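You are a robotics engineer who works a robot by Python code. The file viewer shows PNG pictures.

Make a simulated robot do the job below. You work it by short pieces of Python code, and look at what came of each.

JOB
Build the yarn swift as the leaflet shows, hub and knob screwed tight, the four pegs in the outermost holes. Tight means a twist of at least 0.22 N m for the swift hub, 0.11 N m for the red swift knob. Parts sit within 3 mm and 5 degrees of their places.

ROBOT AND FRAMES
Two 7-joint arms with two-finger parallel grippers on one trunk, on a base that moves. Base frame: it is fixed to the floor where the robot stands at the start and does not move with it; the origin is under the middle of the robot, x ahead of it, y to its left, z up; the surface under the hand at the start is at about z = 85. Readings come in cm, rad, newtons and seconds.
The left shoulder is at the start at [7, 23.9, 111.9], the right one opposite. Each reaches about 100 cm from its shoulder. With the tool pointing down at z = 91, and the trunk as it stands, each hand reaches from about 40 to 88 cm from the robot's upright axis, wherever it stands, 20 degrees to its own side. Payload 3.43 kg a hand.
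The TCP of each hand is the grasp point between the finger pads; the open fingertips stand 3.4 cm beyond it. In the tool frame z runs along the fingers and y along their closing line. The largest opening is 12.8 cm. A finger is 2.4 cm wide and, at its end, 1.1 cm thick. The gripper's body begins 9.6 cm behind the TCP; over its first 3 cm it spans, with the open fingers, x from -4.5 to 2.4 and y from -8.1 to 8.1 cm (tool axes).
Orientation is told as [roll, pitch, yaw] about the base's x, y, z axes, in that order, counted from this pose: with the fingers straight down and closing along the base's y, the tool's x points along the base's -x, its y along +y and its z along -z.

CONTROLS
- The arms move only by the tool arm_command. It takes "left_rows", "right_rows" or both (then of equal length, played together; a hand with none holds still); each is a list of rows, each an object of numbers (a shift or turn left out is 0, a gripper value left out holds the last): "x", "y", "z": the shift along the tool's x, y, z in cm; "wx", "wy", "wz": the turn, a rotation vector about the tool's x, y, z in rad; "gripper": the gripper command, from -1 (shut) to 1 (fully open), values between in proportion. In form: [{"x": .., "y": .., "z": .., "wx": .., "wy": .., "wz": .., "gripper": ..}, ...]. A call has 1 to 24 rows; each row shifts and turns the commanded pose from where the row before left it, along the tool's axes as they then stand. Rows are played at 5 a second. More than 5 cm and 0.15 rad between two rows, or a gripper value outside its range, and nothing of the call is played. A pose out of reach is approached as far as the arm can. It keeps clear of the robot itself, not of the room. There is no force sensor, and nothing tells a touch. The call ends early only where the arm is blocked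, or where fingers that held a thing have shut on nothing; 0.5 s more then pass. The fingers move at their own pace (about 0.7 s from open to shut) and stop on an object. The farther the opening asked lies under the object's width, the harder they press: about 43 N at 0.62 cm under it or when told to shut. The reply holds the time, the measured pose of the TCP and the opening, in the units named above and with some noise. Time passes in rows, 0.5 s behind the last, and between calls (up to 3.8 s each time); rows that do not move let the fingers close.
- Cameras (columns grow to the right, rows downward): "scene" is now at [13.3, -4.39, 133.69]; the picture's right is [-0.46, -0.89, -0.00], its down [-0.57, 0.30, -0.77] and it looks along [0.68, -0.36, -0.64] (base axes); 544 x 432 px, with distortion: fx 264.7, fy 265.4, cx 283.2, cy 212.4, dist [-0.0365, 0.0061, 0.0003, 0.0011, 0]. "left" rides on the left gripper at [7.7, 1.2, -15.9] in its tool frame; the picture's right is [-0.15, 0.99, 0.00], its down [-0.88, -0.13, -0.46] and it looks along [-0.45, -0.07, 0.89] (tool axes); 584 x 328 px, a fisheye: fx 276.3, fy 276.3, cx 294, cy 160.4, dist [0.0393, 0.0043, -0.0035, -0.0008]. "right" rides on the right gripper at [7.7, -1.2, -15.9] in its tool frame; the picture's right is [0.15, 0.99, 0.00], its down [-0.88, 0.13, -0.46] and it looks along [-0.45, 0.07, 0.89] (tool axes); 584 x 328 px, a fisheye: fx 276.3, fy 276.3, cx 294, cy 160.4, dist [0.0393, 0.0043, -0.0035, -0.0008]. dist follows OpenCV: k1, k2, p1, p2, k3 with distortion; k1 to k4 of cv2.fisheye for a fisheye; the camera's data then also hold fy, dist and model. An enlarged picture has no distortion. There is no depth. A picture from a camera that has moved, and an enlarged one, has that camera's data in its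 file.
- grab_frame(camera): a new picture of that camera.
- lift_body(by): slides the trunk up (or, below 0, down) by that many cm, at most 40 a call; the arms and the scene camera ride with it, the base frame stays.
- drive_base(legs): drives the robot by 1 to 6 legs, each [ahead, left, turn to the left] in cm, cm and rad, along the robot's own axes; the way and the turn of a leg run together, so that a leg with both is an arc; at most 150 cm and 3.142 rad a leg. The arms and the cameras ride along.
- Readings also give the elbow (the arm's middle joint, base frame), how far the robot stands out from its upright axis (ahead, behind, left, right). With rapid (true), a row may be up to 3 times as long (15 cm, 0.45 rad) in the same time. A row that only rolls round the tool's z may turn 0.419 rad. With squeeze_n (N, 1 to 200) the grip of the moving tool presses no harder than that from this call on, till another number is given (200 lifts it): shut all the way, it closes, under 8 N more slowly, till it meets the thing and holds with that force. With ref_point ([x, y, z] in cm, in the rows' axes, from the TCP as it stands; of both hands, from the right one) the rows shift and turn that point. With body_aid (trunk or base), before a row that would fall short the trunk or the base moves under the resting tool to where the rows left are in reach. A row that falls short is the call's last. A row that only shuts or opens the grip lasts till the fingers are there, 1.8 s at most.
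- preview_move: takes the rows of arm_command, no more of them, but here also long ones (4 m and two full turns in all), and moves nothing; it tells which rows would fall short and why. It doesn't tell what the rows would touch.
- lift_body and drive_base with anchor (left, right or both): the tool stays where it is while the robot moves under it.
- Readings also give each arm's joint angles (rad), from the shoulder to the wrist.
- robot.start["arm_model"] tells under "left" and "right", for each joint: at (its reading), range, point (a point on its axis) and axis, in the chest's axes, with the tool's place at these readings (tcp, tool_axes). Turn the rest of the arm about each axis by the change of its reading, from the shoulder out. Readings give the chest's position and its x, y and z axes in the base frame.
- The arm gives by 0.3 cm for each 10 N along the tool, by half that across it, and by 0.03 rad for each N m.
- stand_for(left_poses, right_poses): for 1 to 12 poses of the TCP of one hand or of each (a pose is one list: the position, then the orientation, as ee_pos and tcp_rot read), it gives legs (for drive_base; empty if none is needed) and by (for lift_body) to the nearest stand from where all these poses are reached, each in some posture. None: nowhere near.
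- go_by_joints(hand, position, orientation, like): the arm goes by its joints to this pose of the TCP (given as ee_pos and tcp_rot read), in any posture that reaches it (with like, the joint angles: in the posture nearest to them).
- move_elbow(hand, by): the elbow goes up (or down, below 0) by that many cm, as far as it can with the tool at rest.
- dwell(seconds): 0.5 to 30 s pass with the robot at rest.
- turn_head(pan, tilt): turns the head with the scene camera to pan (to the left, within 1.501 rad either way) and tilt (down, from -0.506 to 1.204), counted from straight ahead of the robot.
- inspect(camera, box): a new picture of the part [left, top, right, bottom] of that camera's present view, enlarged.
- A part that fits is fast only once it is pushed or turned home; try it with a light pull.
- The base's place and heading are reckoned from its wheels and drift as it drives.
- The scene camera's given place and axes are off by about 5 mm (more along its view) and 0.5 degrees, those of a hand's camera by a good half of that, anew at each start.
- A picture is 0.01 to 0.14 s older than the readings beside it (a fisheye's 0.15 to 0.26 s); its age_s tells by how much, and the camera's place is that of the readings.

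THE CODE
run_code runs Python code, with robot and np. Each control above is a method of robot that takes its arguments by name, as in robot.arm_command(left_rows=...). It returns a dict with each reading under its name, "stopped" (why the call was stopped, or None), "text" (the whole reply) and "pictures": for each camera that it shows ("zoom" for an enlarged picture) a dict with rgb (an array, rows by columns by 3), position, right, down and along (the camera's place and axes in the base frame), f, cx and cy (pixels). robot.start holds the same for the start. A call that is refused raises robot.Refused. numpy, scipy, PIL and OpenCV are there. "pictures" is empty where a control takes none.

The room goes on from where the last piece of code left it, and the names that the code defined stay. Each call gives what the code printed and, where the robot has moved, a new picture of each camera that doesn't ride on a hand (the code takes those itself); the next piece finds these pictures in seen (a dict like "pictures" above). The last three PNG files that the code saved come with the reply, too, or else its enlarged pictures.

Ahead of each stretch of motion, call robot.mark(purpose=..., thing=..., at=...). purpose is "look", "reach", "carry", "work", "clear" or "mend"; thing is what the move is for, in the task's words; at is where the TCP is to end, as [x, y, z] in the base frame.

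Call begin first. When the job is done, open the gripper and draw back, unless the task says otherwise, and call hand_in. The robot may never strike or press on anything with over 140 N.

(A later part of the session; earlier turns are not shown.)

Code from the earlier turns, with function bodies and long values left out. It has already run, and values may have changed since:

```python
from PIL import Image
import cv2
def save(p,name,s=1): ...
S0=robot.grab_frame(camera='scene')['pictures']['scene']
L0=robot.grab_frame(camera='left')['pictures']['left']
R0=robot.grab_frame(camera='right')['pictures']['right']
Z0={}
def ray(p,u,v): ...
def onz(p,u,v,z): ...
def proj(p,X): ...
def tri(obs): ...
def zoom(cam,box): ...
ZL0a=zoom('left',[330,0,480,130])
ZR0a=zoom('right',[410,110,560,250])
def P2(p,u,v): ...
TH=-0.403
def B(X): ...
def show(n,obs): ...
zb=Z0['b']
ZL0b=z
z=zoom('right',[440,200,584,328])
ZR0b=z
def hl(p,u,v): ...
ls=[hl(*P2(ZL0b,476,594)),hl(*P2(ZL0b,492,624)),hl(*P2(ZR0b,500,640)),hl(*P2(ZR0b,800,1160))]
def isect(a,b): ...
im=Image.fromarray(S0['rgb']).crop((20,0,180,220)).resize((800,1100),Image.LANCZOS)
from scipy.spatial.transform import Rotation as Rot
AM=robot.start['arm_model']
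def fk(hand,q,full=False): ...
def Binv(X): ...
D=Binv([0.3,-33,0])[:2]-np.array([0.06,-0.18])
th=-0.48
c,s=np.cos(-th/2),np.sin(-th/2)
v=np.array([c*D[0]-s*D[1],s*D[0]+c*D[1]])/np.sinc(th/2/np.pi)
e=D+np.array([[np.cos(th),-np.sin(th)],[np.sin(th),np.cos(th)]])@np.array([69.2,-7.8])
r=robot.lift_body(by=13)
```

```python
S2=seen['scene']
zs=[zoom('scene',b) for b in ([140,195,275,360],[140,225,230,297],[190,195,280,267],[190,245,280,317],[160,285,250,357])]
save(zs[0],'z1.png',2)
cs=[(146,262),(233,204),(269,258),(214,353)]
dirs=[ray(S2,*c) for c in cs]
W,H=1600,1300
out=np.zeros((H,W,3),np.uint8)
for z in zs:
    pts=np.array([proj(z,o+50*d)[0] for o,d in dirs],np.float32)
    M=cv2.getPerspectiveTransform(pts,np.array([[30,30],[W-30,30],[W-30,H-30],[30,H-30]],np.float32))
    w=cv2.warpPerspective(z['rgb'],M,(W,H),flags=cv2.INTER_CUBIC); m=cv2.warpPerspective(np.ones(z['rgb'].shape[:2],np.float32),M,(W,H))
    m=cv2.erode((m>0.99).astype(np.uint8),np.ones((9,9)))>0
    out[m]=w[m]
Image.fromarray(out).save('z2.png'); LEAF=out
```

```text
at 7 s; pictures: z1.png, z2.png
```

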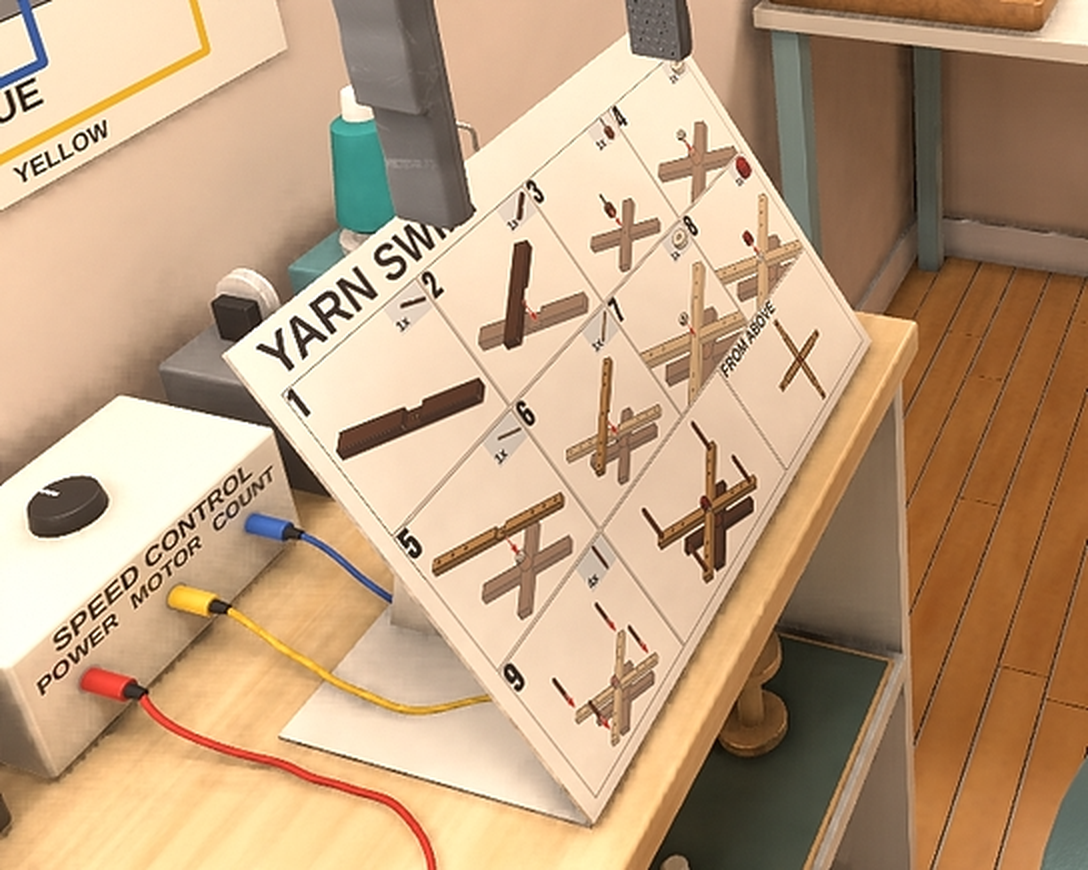

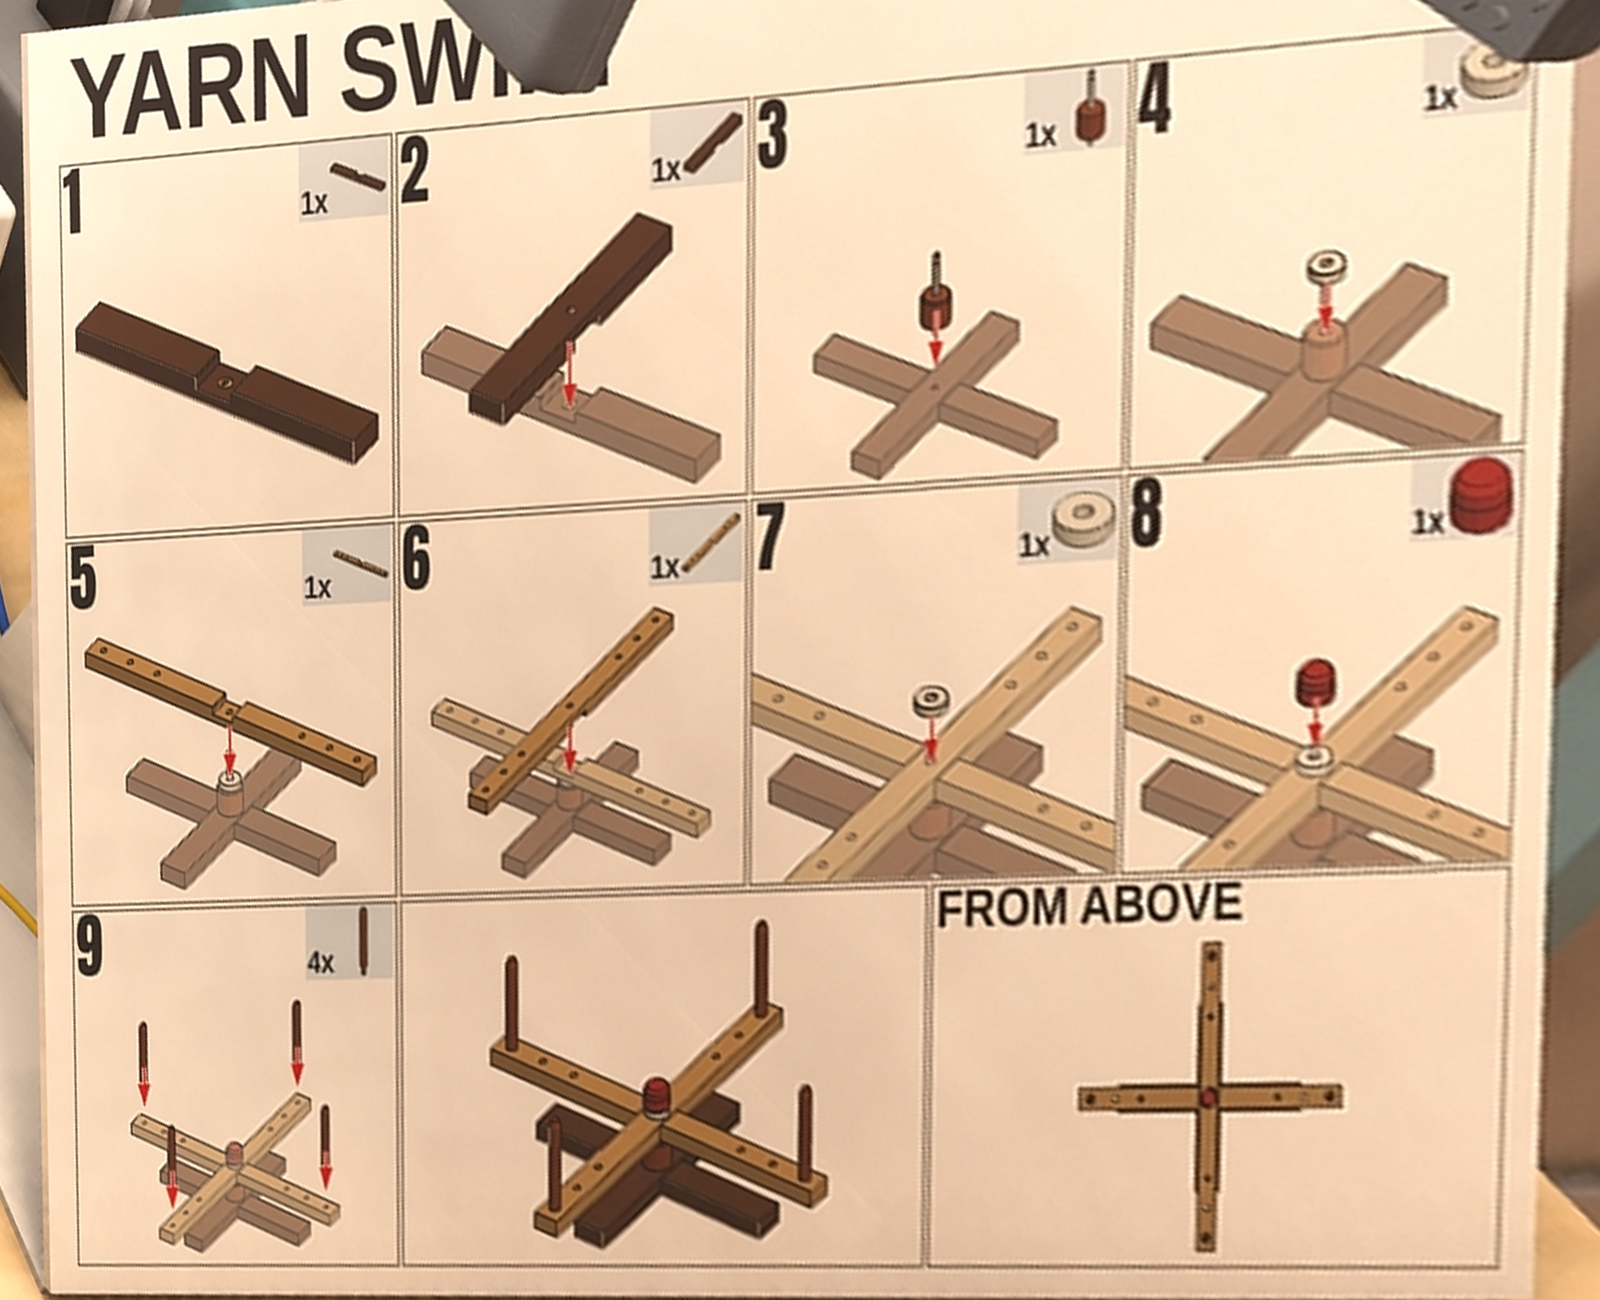

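```python
robot.mark(purpose='look',thing='yarn swift parts',at=[44.63,-69.9,119.82])
r=robot.turn_head(pan=0.35,tilt=0.88)
for i in range(4):
    r=robot.grab_frame(camera='left'); p=r['pictures']['left']
    print(r.get('time_s'),r.get('left_ee_pos'),r.get('left_tcp_rot'),list(p['position']),list(p['along']),list(p['right']))
print(r['text'])
save(p,'l.png',2)
r=robot.grab_frame(camera='scene'); save(r['pictures']['scene'],'s.png',2);print({k:v for k,v in r['pictures']['scene'].items() if k!='rgb'})
```

```text
None None None [np.float64(38.36), np.float64(-65.32), np.float64(135.85)] [np.float64(0.3667), np.float64(-0.2657), np.float64(-0.8916)] [np.float64(0.5912), np.float64(0.8065), np.float64(0.0027)]
None None None [np.float64(38.36), np.float64(-65.32), np.float64(135.85)] [np.float64(0.3667), np.float64(-0.2657), np.float64(-0.8916)] [np.float64(0.5912), np.float64(0.8065), np.float64(0.0027)]
None None None [np.float64(38.36), np.float64(-65.32), np.float64(135.85)] [np.float64(0.3667), np.float64(-0.2657), np.float64(-0.8916)] [np.float64(0.5912), np.float64(0.8065), np.float64(0.0027)]
None None None [np.float64(38.36), np.float64(-65.32), np.float64(135.85)] [np.float64(0.3667), np.float64(-0.2657), np.float64(-0.8916)] [np.float64(0.5912), np.float64(0.8065), np.float64(0.0027)]
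taken
{'position': array([ -0.26, -34.5 , 145.08]), 'right': array([-0.14, -0.99, -0.  ]), 'down': array([-0.77,  0.11, -0.63]), 'along': array([ 0.63, -0.08, -0.77]), 'f': 264.7, 'cx': 283.2, 'cy': 212.4, 'fy': 265.4, 'dist': array([-0.04,  0.01,  0.  ,  0.  ,  0.  ]), 'model': 'radial', 'age_s': 0.087}
at 9 s; pictures: scene, l.png, s.png
```

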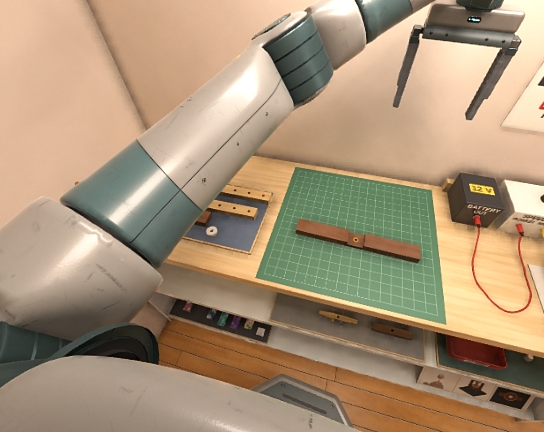

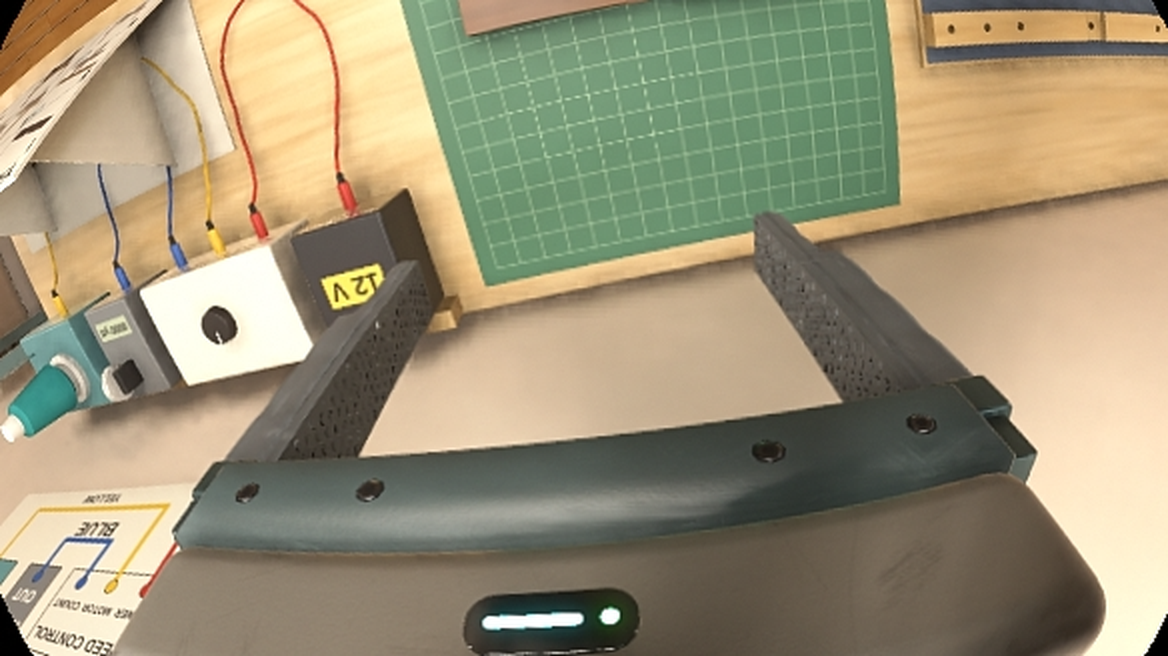

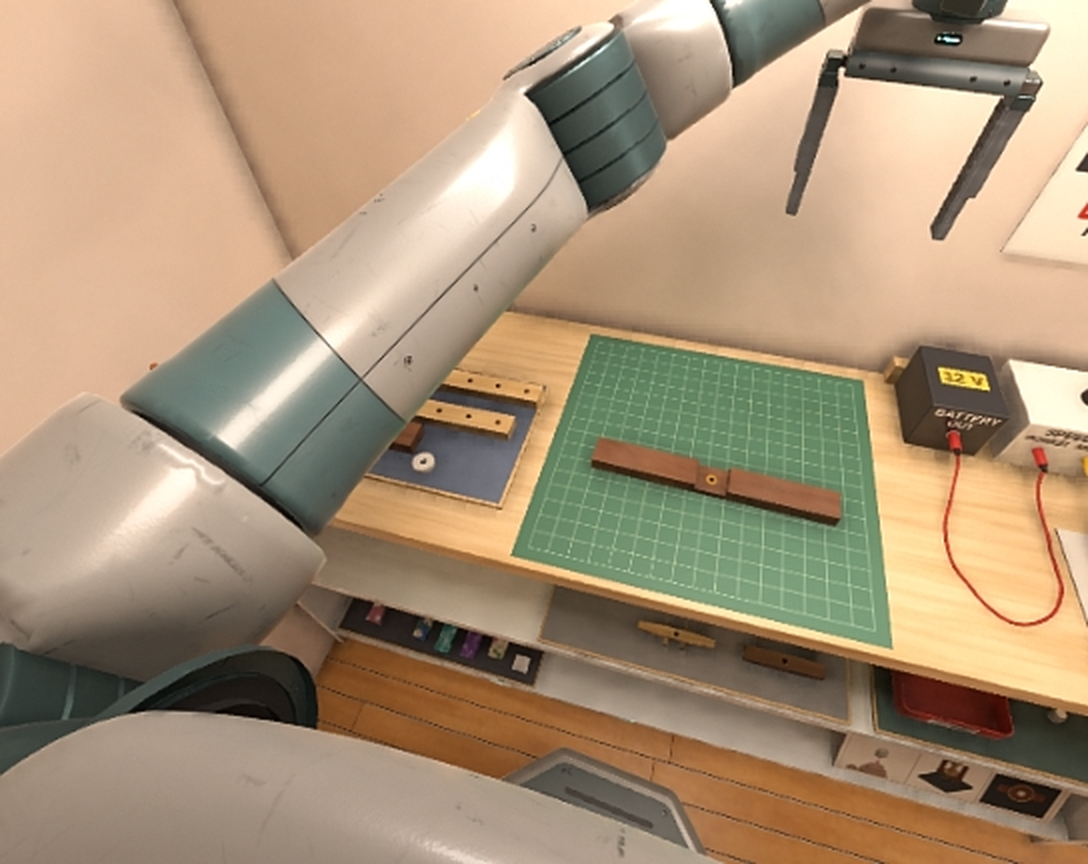

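```python
from PIL import ImageDraw
from scipy.optimize import least_squares
from scipy.ndimage import map_coordinates, gaussian_filter
RB=Rot.from_euler('z',-TH).as_matrix()   # base -> bench frame
RD=np.diag([-1.,1,-1])
ST={}
def upd(r):
    for k,v in r.items():
        if k not in('pictures','text'): ST[k]=v
    return r
def pose(h='left'):
    return RB@np.array(ST[h+'_ee_pos']), RB@Rot.from_euler('xyz',ST[h+'_tcp_rot']).as_matrix()@RD
def Ry(deg): return Rot.from_euler('z',np.radians(deg)).as_matrix()@RD
def eul(R): return np.degrees(Rot.from_matrix(R@RD).as_euler('xyz'))
CORR={c:np.zeros(6) for c in('scene','left','right')}
def toB(p,cam):
    q=dict(p); q['cam']=cam
    q['P0']=RB@np.array(p['position']); M=RB@np.array([p['right'],p['down'],p['along']]).T
    U,_,V=np.linalg.svd(M); q['R0']=U@V
    return fix(q)
def fix(q,C=None):
    c=(C or CORR)[q['cam']]
    q['position']=q['P0']+q['R0']@c[:3]; R=q['R0']@Rot.from_rotvec(c[3:]).as_matrix()
    q['right'],q['down'],q['along']=R.T; return q
def snap(cam,box=None):
    if box is None: return toB(robot.grab_frame(camera=cam)['pictures'][cam],cam)
    return toB(zoom(cam,box),cam)
def look(cam,X,w=90):
    f=snap(cam); u,v=proj(f,X)[0]; H,W=f['rgb'].shape[:2]; h=w*0.8 if cam=='scene' else w
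    box=[max(0,u-w/2),max(0,v-h/2),min(W,u+w/2),min(H,v+h/2)]
    return snap(cam,box)
def mosaic(ims,name,cols=2,s=1):
    ims=[Image.fromarray(i['rgb']) if isinstance(i,dict) else (Image.fromarray(i) if isinstance(i,np.ndarray) else i) for i in ims]
    ims=[i.resize((int(i.width*s),int(i.height*s)),Image.LANCZOS) for i in ims] if s!=1 else ims
    w=max(i.width for i in ims);h=max(i.height for i in ims); rows=(len(ims)+cols-1)//cols
    M=Image.new('RGB',(w*min(cols,len(ims)),h*rows))
    for k,i in enumerate(ims): M.paste(i,((k%cols)*w,(k//cols)*h))
    M.save(name)
r=robot.preview_move(left_rows=[{'z':1.0}]); print(r)
FT1=snap('left',[150,110,250,210]); FT2=snap('left',[350,90,450,190])
save(FT1,'z1.png',2); save(FT2,'z2.png',2); print(FT1['f'],FT2['f'])
SF1=look('scene',[54.8,-38.9,86.5],60); save(SF1,'z3.png',2); print(SF1['f'])
```

```text
{'stopped': None, 'text': 'every row is in reach', 'every row is in reach': '', 'pictures': {}}
1415.2 1351.7
2382.0
at 9 s; pictures: scene, z1.png, z2.png, z3.png
```

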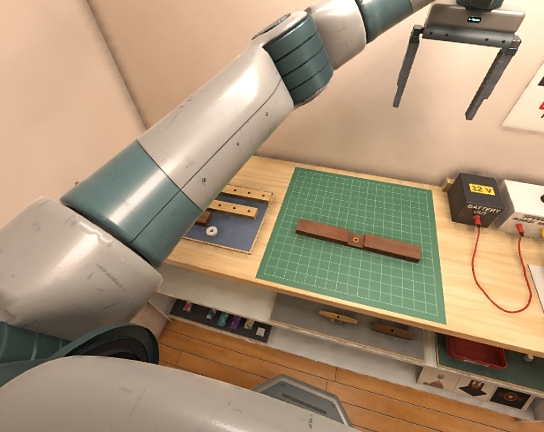

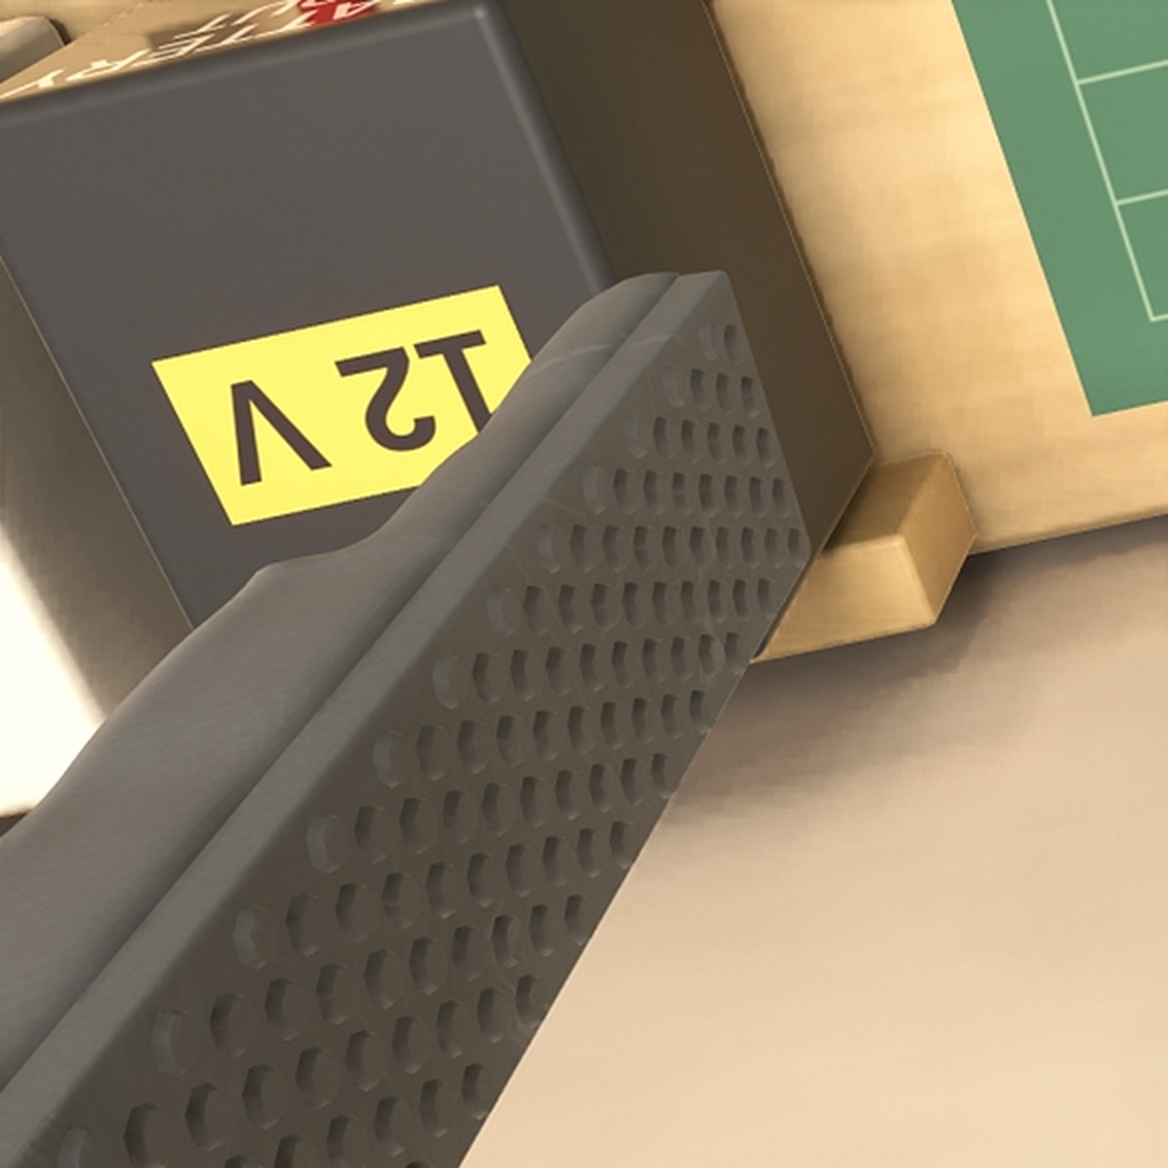

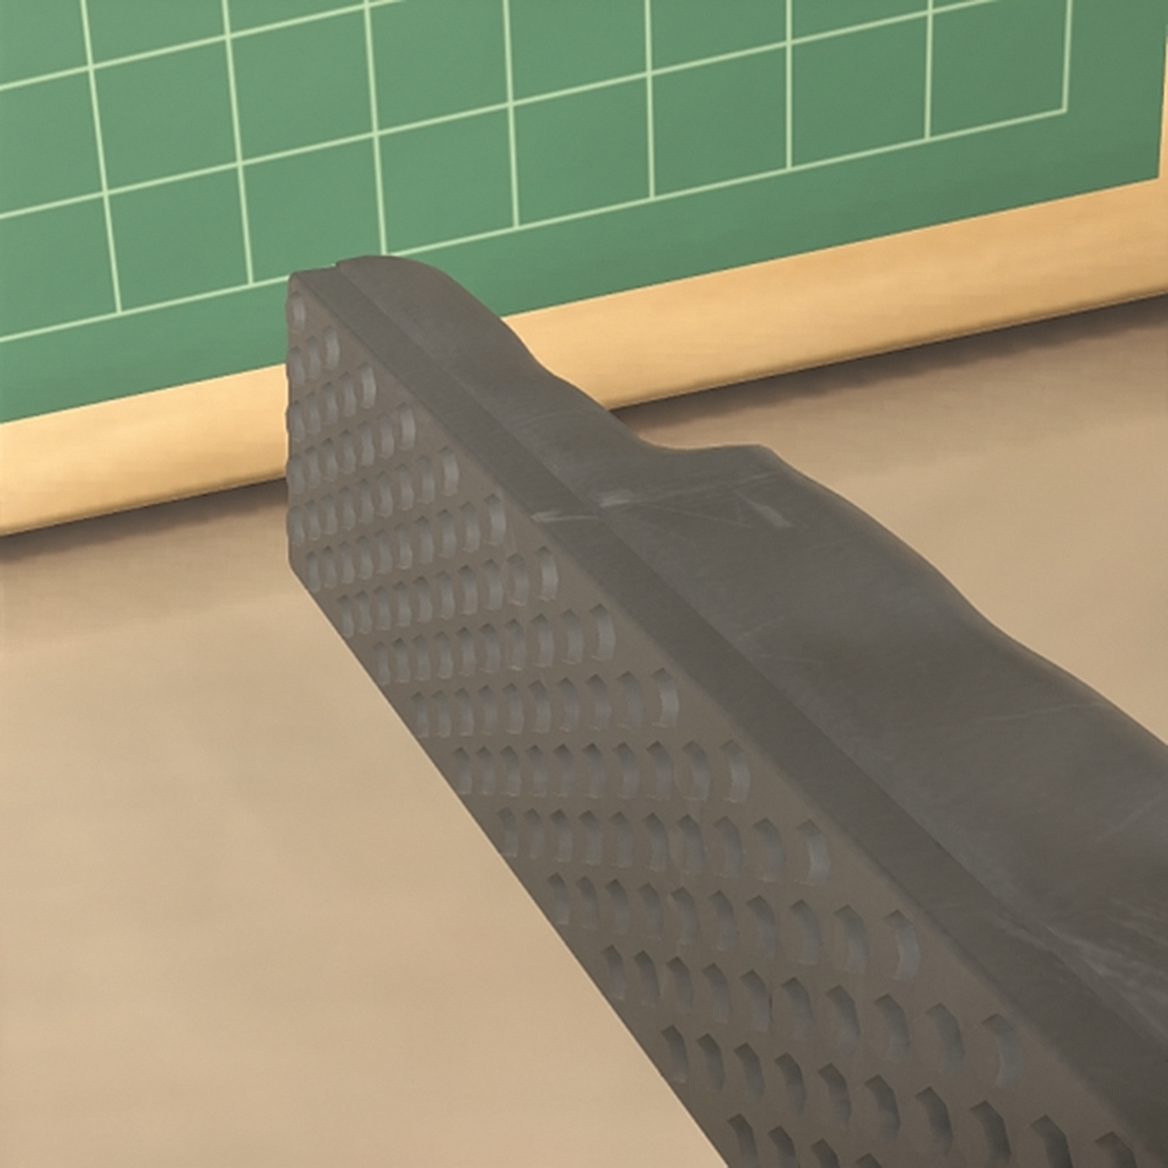

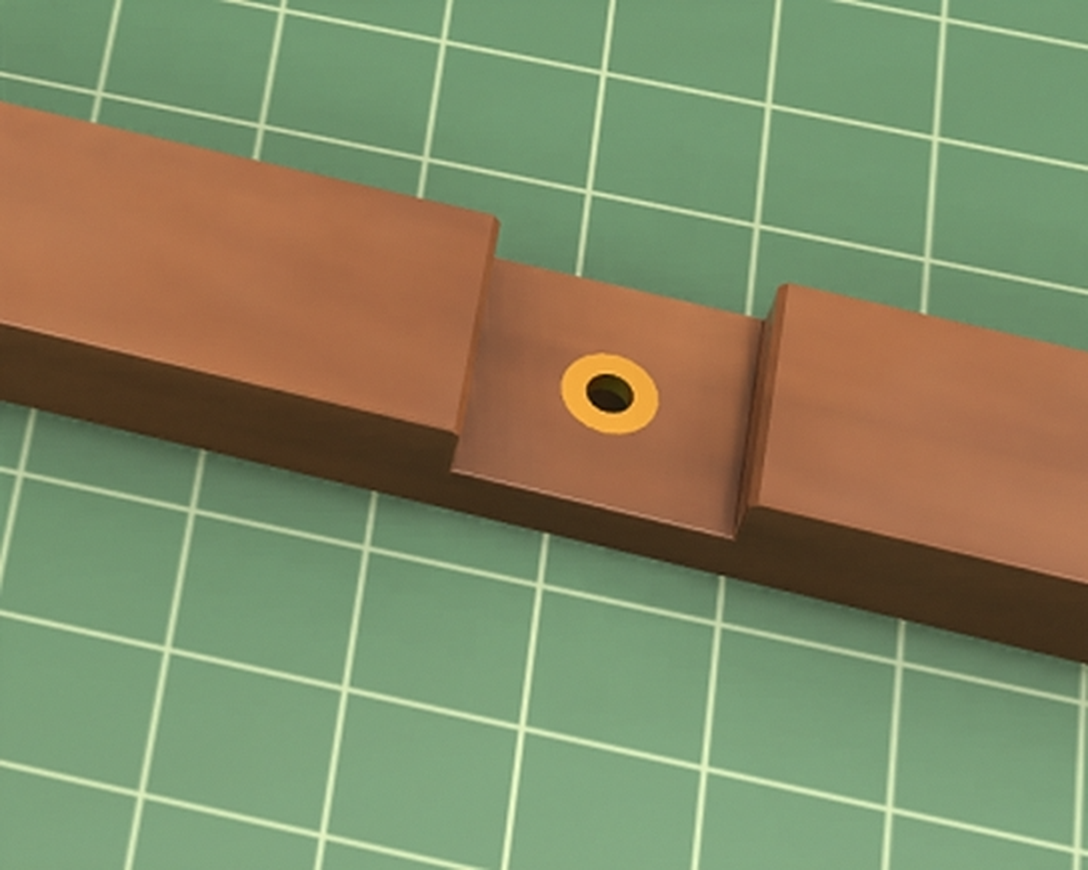

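```python
upd(robot.start)
P,R=pose('left'); q=toB(L0,'left'); MOUNT={'left':(R.T@(q['P0']-P),R.T@q['R0'])}
P,R=pose('right'); q=toB(R0,'right'); MOUNT['right']=(R.T@(q['P0']-P),R.T@q['R0'])
np.set_printoptions(precision=3,suppress=True)
print(MOUNT)
def toolof(p):
    t,M=MOUNT[p['cam']]; R=p['R0']@M.T; return p['P0']-R@t,R
def tray(p,u,v):
    P,R=toolof(p); o,d=ray(p,u,v); return R.T@(o-P),R.T@d
def tplane(p,u,v,ax,val):
    o,d=tray(p,u,v); return o+d*(val-o[ax])/d[ax]
print(toolof(FT1)[0],eul(toolof(FT1)[1]))
for p,u,v,y in [(FT1,723,270,-6.4),(FT1,812,560,-6.4),(FT2,289,274,6.4),(FT2,288,562,6.4),(FT1,460,1166,-6.4),(FT2,727,1166,6.4),(FT1,40,1160,-6.4),(FT2,1160,1140,6.4)]:
    print(tplane(*P2(p,u,v),2,3.4),tplane(*P2(p,u,v),1,y))
for u,v in [(400,257),(455,278),(545,372),(640,440),(765,447),(870,510),(990,620),(1160,740)]: print('outer',tplane(*P2(FT2,u,v),0,1.2))
def ortho(p,c,half,res=0.02,frame=None):
    # top view of plane z=c[2]; up = +a, left = +l
    hx,hy=(half,half) if np.isscalar(half) else half
    A=np.arange(hx,-hx,-res);Lq=np.arange(hy,-hy,-res)
    G=np.stack([np.repeat(A[:,None],len(Lq),1)+c[0],np.repeat(Lq[None],len(A),0)+c[1],np.full((len(A),len(Lq)),c[2])],-1).reshape(-1,3)
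    if frame is not None: G=G@frame[1].T+frame[0]
    uv=proj(p,G).reshape(len(A),len(Lq),2).astype(np.float32)
    return cv2.remap(p['rgb'],uv[...,0],uv[...,1],cv2.INTER_CUBIC)
GL=[snap('left',b) for b in ([200,0,340,140],[320,0,460,140])]
GS=[snap('scene',b) for b in ([255,160,375,256],[345,170,465,266],[250,220,370,316],[340,230,460,326])]
SW=snap('scene')
Image.fromarray(ortho(SW,[59,-39,85.2],26,0.05)).save('z1.png')
mosaic([ortho(g,[59,-39,85.2],26,0.1) for g in GL],'z2.png')
```

```text
{'left': (array([  7.693,   1.185, -16.08 ]), array([[-0.149, -0.881, -0.45 ],
       [ 0.989, -0.133, -0.068],
       [-0.   , -0.455,  0.891]])), 'right': (array([  7.762,  -1.094, -15.926]), array([[ 0.146, -0.88 , -0.452],
       [ 0.989,  0.13 ,  0.067],
       [-0.   , -0.457,  0.89 ]]))}
[ 68.451 -46.791 119.752] [ 0.156  0.11  -4.564]
[ 1.419 -6.4    3.4  ] [ 1.419 -6.4    3.399]
[-0.973 -6.415  3.4  ] [-0.956 -6.4    3.36 ]
[1.317 6.501 3.4  ] [1.438 6.4   3.031]
[-0.972  6.473  3.4  ] [-0.853  6.4    3.131]
[ -6.18  -11.041   3.4  ] [-0.914 -6.4   -3.995]
[-7.214 10.187  3.4  ] [-0.942  6.4   -4.796]
[ -5.577 -14.597   3.4  ] [ 1.315 -6.4   -6.717]
[-7.497 13.864  3.4  ] [ 1.445  6.4   -8.068]
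outer [1.2   7.425 3.779]
outer [1.2   7.612 3.118]
outer [1.2   7.49  0.977]
outer [ 1.2    7.569 -0.396]
outer [ 1.2    8.153 -0.772]
outer [ 1.2    8.26  -1.869]
outer [ 1.2    8.153 -3.4  ]
outer [ 1.2    8.206 -4.832]
at 9 s; pictures: z1.png, z2.png
```

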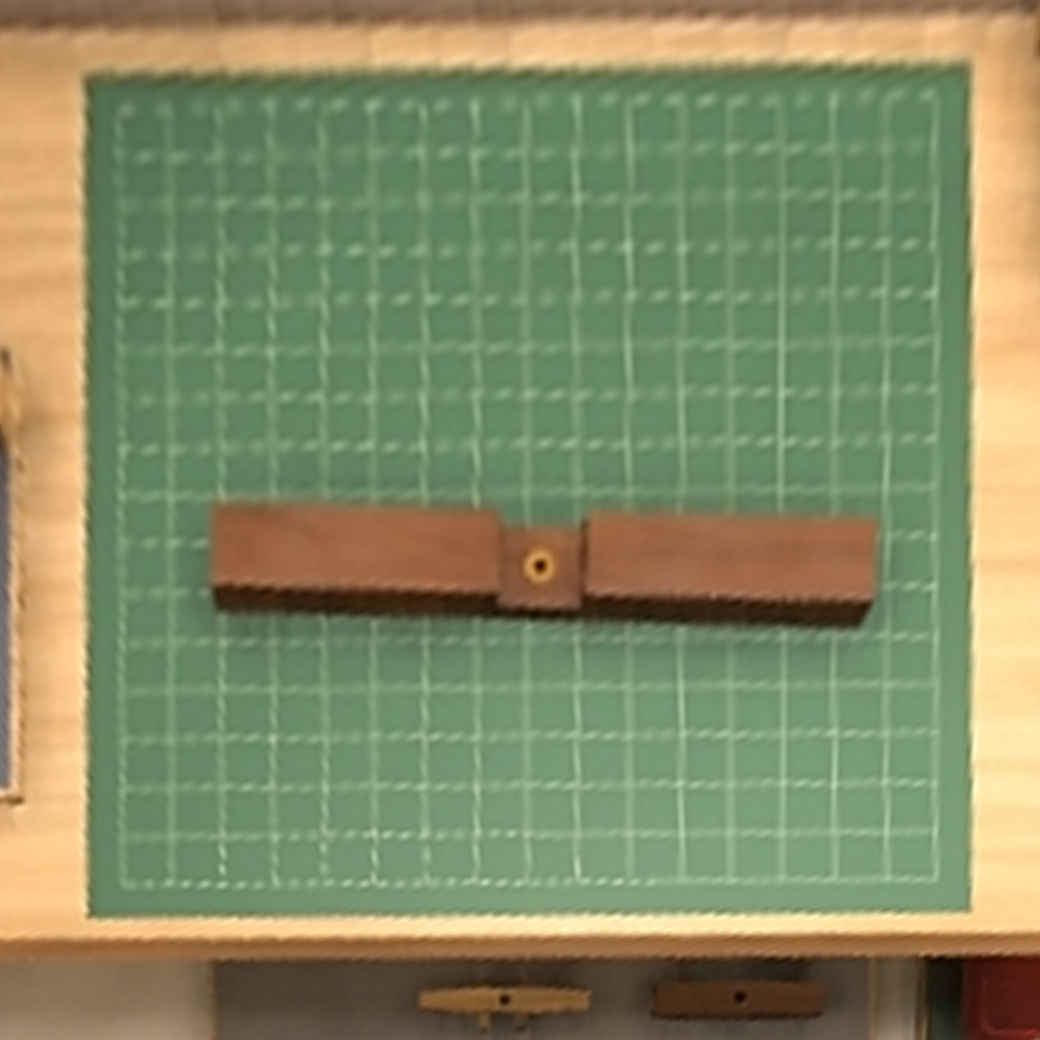

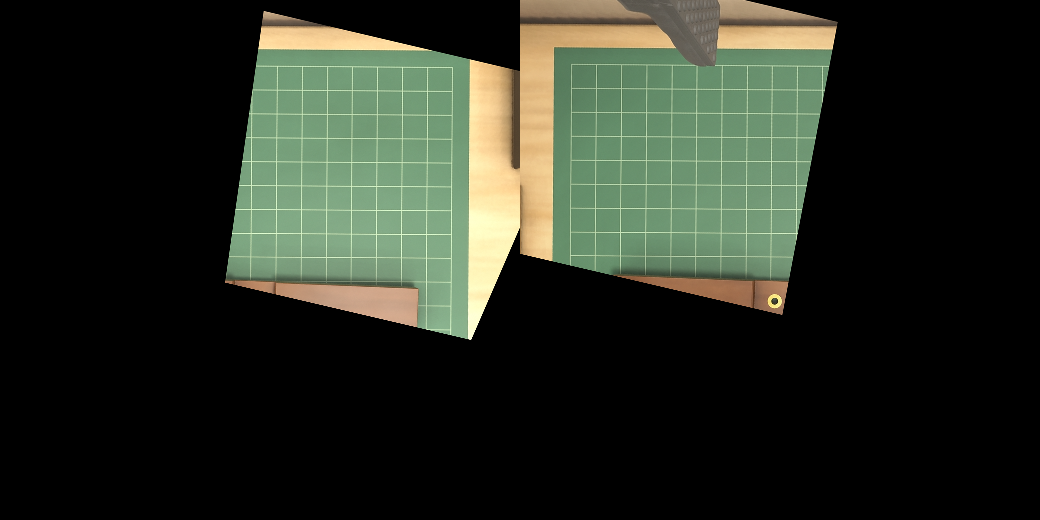

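```python
MOUNT['left']=(np.array([7.7,1.2,-15.9]),MOUNT['left'][1]); MOUNT['right']=(np.array([7.7,-1.2,-15.9]),MOUNT['right'][1])
MAT=np.array([78.6,-18.1,85.2,-0.007,2.39,2.506])
def matpt(ij,m=None):
    m=MAT if m is None else m; ij=np.atleast_2d(ij)
    x=-ij[:,0]*m[4];y=-ij[:,1]*m[5];c,s=np.cos(m[3]),np.sin(m[3])
    return np.stack([m[0]+c*x-s*y,m[1]+s*x+c*y,np.full(len(x),m[2])],1)
def griddet(p,m=None,win=0.8):
    m=MAT if m is None else m
    res=0.025;half=23;c=matpt([8,8],m)[0]
    im=ortho(p,c,half,res).astype(np.float32); g=im[...,0]+im[...,2]
    n=24; t=np.arange(-n,n+1)*res; ln=np.exp(-t**2/(2*0.05**2)); T=np.maximum(ln[:,None],ln[None]).astype(np.float32)
    C=cv2.matchTemplate(g,T,cv2.TM_CCOEFF_NORMED); out=[];w=int(win/res)
    for i in range(1,16):
        for j in range(1,16):
            X=matpt([i,j],m)[0]; r0=int((c[0]+half-X[0])/res)-n; c0=int((c[1]+half-X[1])/res)-n
            sub=C[r0-w:r0+w+1,c0-w:c0+w+1]; k=np.unravel_index(np.argmax(sub),sub.shape)
            if sub[k]<0.8 or min(k)==0 or max(k)==2*w: continue
            rr=r0-w+k[0];cc=c0-w+k[1]; pt=im[rr:rr+2*n+1,cc:cc+2*n+1]
            if pt[...,1].min()<20 or ((pt[...,1]-pt[...,0])<0).mean()>0.01: continue
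            dr=0.5*(C[rr-1,cc]-C[rr+1,cc])/(C[rr-1,cc]-2*C[rr,cc]+C[rr+1,cc]); dc=0.5*(C[rr,cc-1]-C[rr,cc+1])/(C[rr,cc-1]-2*C[rr,cc]+C[rr,cc+1])
            Y=[c[0]+half-(rr+dr+n)*res,c[1]+half-(cc+dc+n)*res,c[2]]
            out.append([i,j,*proj(p,Y)[0]])
    return np.array(out).reshape(-1,4)
def camdir(p,uv):
    R=np.array([p['right'],p['down'],p['along']])
    return np.array([R@ray(p,u,v)[1] for u,v in np.atleast_2d(uv)])
GOBS=[];POBS=[];PTS={};TOBS=[]
def key(p): return (p['cam'],)+tuple(np.round(p['P0'],2))
def addgrid(p,m=None):
    d=griddet(p,m)
    if len(d): GOBS.append((p,d[:,:2],camdir(p,d[:,2:])))
    return len(d)
def addpt(name,p,u,v): POBS.append((name,p,camdir(p,[u,v])))
mS=np.array([79.7,-19.0,85.2,0.008,2.43,2.548])
print([addgrid(g) for g in GL],[addgrid(g,mS) for g in GS])
for p,u,v,X in [(FT1,723,270,[1.18,-6.4,3.4]),(FT1,812,560,[-1.18,-6.4,3.4]),(FT2,289,272,[1.18,6.4,3.4]),(FT2,288,562,[-1.18,6.4,3.4])]:
    TOBS.append(('left',np.array(X),camdir(p,P2(p,u,v)[1:])))
DP={}
def bundle(sp=0.04,sr=0.001,verbose=True):
    global MAT
    keys=sorted({key(o[0]) for o in GOBS}|{key(o[1]) for o in POBS}); names=sorted({o[0] for o in POBS}); cams=['scene','left','right']
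    x0=np.concatenate([MAT]+[CORR[c] for c in cams]+[DP.get(k,np.zeros(6)) for k in keys]+[PTS[n] for n in names])
    Pin=np.array([PTS[n] for n in names]).reshape(-1,3)
    def un(x): return x[:6],{c:x[6+6*i:12+6*i] for i,c in enumerate(cams)},{k:x[24+6*i:30+6*i] for i,k in enumerate(keys)},x[24+6*len(keys):].reshape(-1,3)
    def res(x,rep=False):
        m,C,D,X=un(x); out=[]; cache={}
        def cp(p):
            k=key(p)
            if k not in cache:
                c=C[p['cam']]+D[k]; cache[k]=(p['P0']+p['R0']@c[:3],p['R0']@cv2.Rodrigues(c[3:].copy())[0])
            return cache[k]
        def e(P,R,Y,d):
            v=(np.atleast_2d(Y)-P)@R; return v/np.linalg.norm(v,axis=1)[:,None]-d
        for p,ij,d in GOBS:
            r=e(*cp(p),matpt(ij,m),d); out.append(r.ravel()/0.0006)
            if rep: print('grid',p['cam'],len(ij),round(np.sqrt((r**2).sum(1).mean())*1000,2),end='; ')
        for n,p,d in POBS:
            r=e(*cp(p),X[names.index(n)],d); out.append(r.ravel()/0.0008)
            if rep and np.linalg.norm(r)>0.0015: print('\nPT',n,p['cam'],round(np.linalg.norm(r)*1000,2),end='')
        for c,Y,d in TOBS:
            t,M=MOUNT[c]; r=e(t+M@C[c][:3],M@cv2.Rodrigues(C[c][3:].copy())[0],Y,d); out.append(r.ravel()/0.004)
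            if rep: print(' T',round(np.linalg.norm(r)*1000,1),end='')
        for c in cams: out.append(C[c]/(np.array([.5,.5,.8,.009,.009,.009])*(1 if c=='scene' else .55)))
        for k in keys: out.append(D[k]/np.array([sp]*3+[sr]*3))
        out.append((X-Pin).ravel()/3); out.append([(m[2]-85.2)/0.5])
        return np.concatenate(out)
    s=least_squares(res,x0,x_scale='jac',loss='soft_l1',f_scale=2.0,max_nfev=25); m,C,D,X=un(s.x)
    MAT=m.copy(); CORR.update({c:C[c].copy() for c in cams}); DP.update({k:D[k].copy() for k in keys}); PTS.update({n:X[i].copy() for i,n in enumerate(names)})
    sd=np.sqrt(np.diag(np.linalg.pinv(s.jac.T@s.jac))); sm,sC,_,sX=un(sd)
    if verbose:
        res(s.x,True); print('\nMAT',MAT,sm)
        for c in cams: print(c,C[c][:3],np.degrees(C[c][3:]),'sd',sC[c][:3])
        for i,n in enumerate(names): print(n,X[i],sX[i])
bundle()
```

```text
[63, 69] [86, 77, 53, 45]
grid left 63 0.31; grid left 69 0.29; grid scene 86 0.19; grid scene 77 0.18; grid scene 53 0.2; grid scene 45 0.18;  T 0.5 T 0.7 T 1.1 T 2.1
MAT [ 78.714 -18.31   85.256  -0.003   2.388   2.505] [0.201 0.231 0.399 0.004 0.019 0.02 ]
scene [-0.406  0.052  0.696] [-0.063 -0.418  0.678] sd [0.286 0.242 0.331]
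left [0.017 0.241 0.071] [-0.034 -0.081 -0.248] sd [0.062 0.062 0.134]
right [-0. -0.  0.] [-0. -0. -0.] sd [0.275 0.275 0.44 ]
at 9 s; pictures: none, as the robot has not moved
```

```python
def cur(h='left'):
    P,R=toolof(snap(h)); return P,R
YAW={'left':-4.6,'right':-4.8}
def cur6(h='left'):
    P,R=cur(h); e=eul(R); e[2]+=360*round((YAW[h]-e[2])/360); YAW[h]=e[2]; return np.r_[P,e]
def R6(w): return Rot.from_euler('xyz',np.radians(w[3:6])).as_matrix()@RD
def gcmd(op): return float(np.clip(op/6.4-1,-1,1))
def rowof(a,b):
    Ra,Rb=R6(a),R6(b); d=Ra.T@(b[:3]-a[:3]); w=Rot.from_matrix(Ra.T@Rb).as_rotvec()
    return dict(zip(['x','y','z','wx','wy','wz'],[round(float(v),5) for v in np.r_[d,w]]))
def plan(start,wps,v=4.5,w=0.145,rad=4.0,acc=1.6):
    W=[np.array(start,float)]+[np.array(x,float) for x in wps]; n=len(W)-1
    vs=list(v) if not np.isscalar(v) else [v]*n; rs=list(rad) if not np.isscalar(rad) else [rad]*n
    pts=[W[0]];vv=[vs[0]]
    for i in range(1,n+1):
        if i<n and rs[i-1]>0:
            l0=np.linalg.norm(W[i][:3]-W[i-1][:3])+1e-9;l1=np.linalg.norm(W[i+1][:3]-W[i][:3])+1e-9
            a=W[i]+(W[i-1]-W[i])*min(rs[i-1]/l0,0.5); b=W[i]+(W[i+1]-W[i])*min(rs[i-1]/l1,0.5)
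        else: a=W[i];b=None
        p0=pts[-1]
        for t in np.linspace(0,1,121)[1:]: pts.append(p0+(a-p0)*t);vv.append(vs[i-1])
        if b is not None:
            for t in np.linspace(0,1,41)[1:]: pts.append((1-t)**2*a+2*t*(1-t)*W[i]+t*t*b);vv.append(vs[i-1]*(1-t)+vs[i]*t)
    pts=np.array(pts);vv=np.array(vv)[1:]; dp=np.linalg.norm(np.diff(pts[:,:3],axis=0),axis=1)
    RR=Rot.from_euler('xyz',np.radians(pts[:,3:6])); dr=(RR[:-1].inv()*RR[1:]).magnitude()
    ds=np.maximum(np.maximum(dp,dr*10),1e-9); vm=ds/np.maximum(np.maximum(dp/vv,dr/w),1e-12)
    u=np.r_[0,np.minimum(vm[:-1],vm[1:]),0]
    for i in range(1,len(u)): u[i]=min(u[i],np.sqrt(u[i-1]**2+2*acc*ds[i-1]))
    for i in range(len(u)-2,-1,-1): u[i]=min(u[i],np.sqrt(u[i+1]**2+2*acc*ds[i]))
    T=np.r_[0,np.cumsum(2*ds/(u[:-1]+u[1:]+1e-12))]; N=max(1,int(np.ceil(T[-1])))
    ts=np.linspace(0,T[-1],N+1); Q=np.stack([np.interp(ts,T,pts[:,k]) for k in range(6)],1)
    return [rowof(Q[i],Q[i+1]) for i in range(N)],Q
def status(h='left'):
    c=cur6(h); P,R=pose(h)
    print(h,'t',ST['time_s'],'pose',c,'rd-cam',R.T@(P-c[:3]),'open',ST[h+'_opening'],'\n  q',ST[h+'_joint angles'],'elbow',RB@np.array(ST[h+'_elbow']),'chest',ST['chest position'],'stopped',ST['stopped'])
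    return c
def play(h,rows,**kw):
    k=int(np.ceil(len(rows)/24)); 
    for ch in np.array_split(np.arange(len(rows)),k):
        r=upd(robot.arm_command(**{h+'_rows':[rows[i] for i in ch]},**kw))
        if r['stopped']: print('STOPPED',r['text']); break
    return r
def go(h,wps,op=None,opat=0,start=None,dry=False,squeeze=None,**kw):
    s=cur6(h) if start is None else start
    rows,Q=plan(s,wps,**kw)
    if op is not None: rows[min(opat,len(rows)-1)]['gripper']=gcmd(op)
    if dry: print(len(rows),robot.preview_move(**{h+'_rows':rows[:24]})['text']); return Q
    r=play(h,rows,**({'squeeze_n':squeeze} if squeeze else {})); 
    if not r['stopped']: YAW[h]=wps[-1][5]
    print(len(rows),'rows'); return status(h)
def mark(purpose,thing,X): robot.mark(purpose=purpose,thing=thing,at=[round(float(v),2) for v in RB.T@np.array(X[:3],float)])
Q=go('left',[[51,9.6,96,0,0,-90]],dry=True); print(Q)
for g in GL+GS+[SF1]: fix(g)
LF=[look('scene',[54.8,-24,87],60),look('scene',[54.8,-54,87],60)]
mosaic([ortho(LF[0],[55,-39,87.4],(4,18),0.025),ortho(LF[1],[55,-39,87.4],(4,18),0.025),ortho(SF1,[55,-39,87.4],(4,18),0.025),ortho(GL[0],[55,-39,87.4],(4,18),0.025),ortho(GL[1],[55,-39,87.4],(4,18),0.025)],'z1.png',1)
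```

```text
17 every row is in reach
[[ 68.457 -46.806 119.932   0.156   0.11   -4.564]
 [ 68.233 -46.081 119.624   0.154   0.108  -5.663]
 [ 67.583 -43.983 118.734   0.148   0.104  -8.841]
 [ 66.499 -40.478 117.247   0.139   0.097 -14.149]
 [ 65.268 -36.501 115.56    0.128   0.09  -20.173]
 [ 64.037 -32.524 113.872   0.117   0.082 -26.198]
 [ 62.806 -28.546 112.185   0.106   0.074 -32.222]
 [ 61.575 -24.569 110.497   0.095   0.067 -38.246]
 [ 60.344 -20.592 108.81    0.084   0.059 -44.27 ]
 [ 59.113 -16.615 107.122   0.073   0.051 -50.294]
 [ 57.882 -12.637 105.435   0.062   0.043 -56.318]
 [ 56.651  -8.66  103.747   0.051   0.036 -62.342]
 [ 55.42   -4.683 102.06    0.04    0.028 -68.366]
 [ 54.19   -0.706 100.372   0.029   0.02  -74.391]
 [ 52.959   3.272  98.685   0.018   0.012 -80.415]
 [ 51.874   6.776  97.198   0.008   0.005 -85.723]
 [ 51.225   8.874  96.308   0.002   0.001 -88.901]
 [ 51.      9.6    96.      0.      0.    -90.   ]]
at 9 s; pictures: scene, z1.png
```

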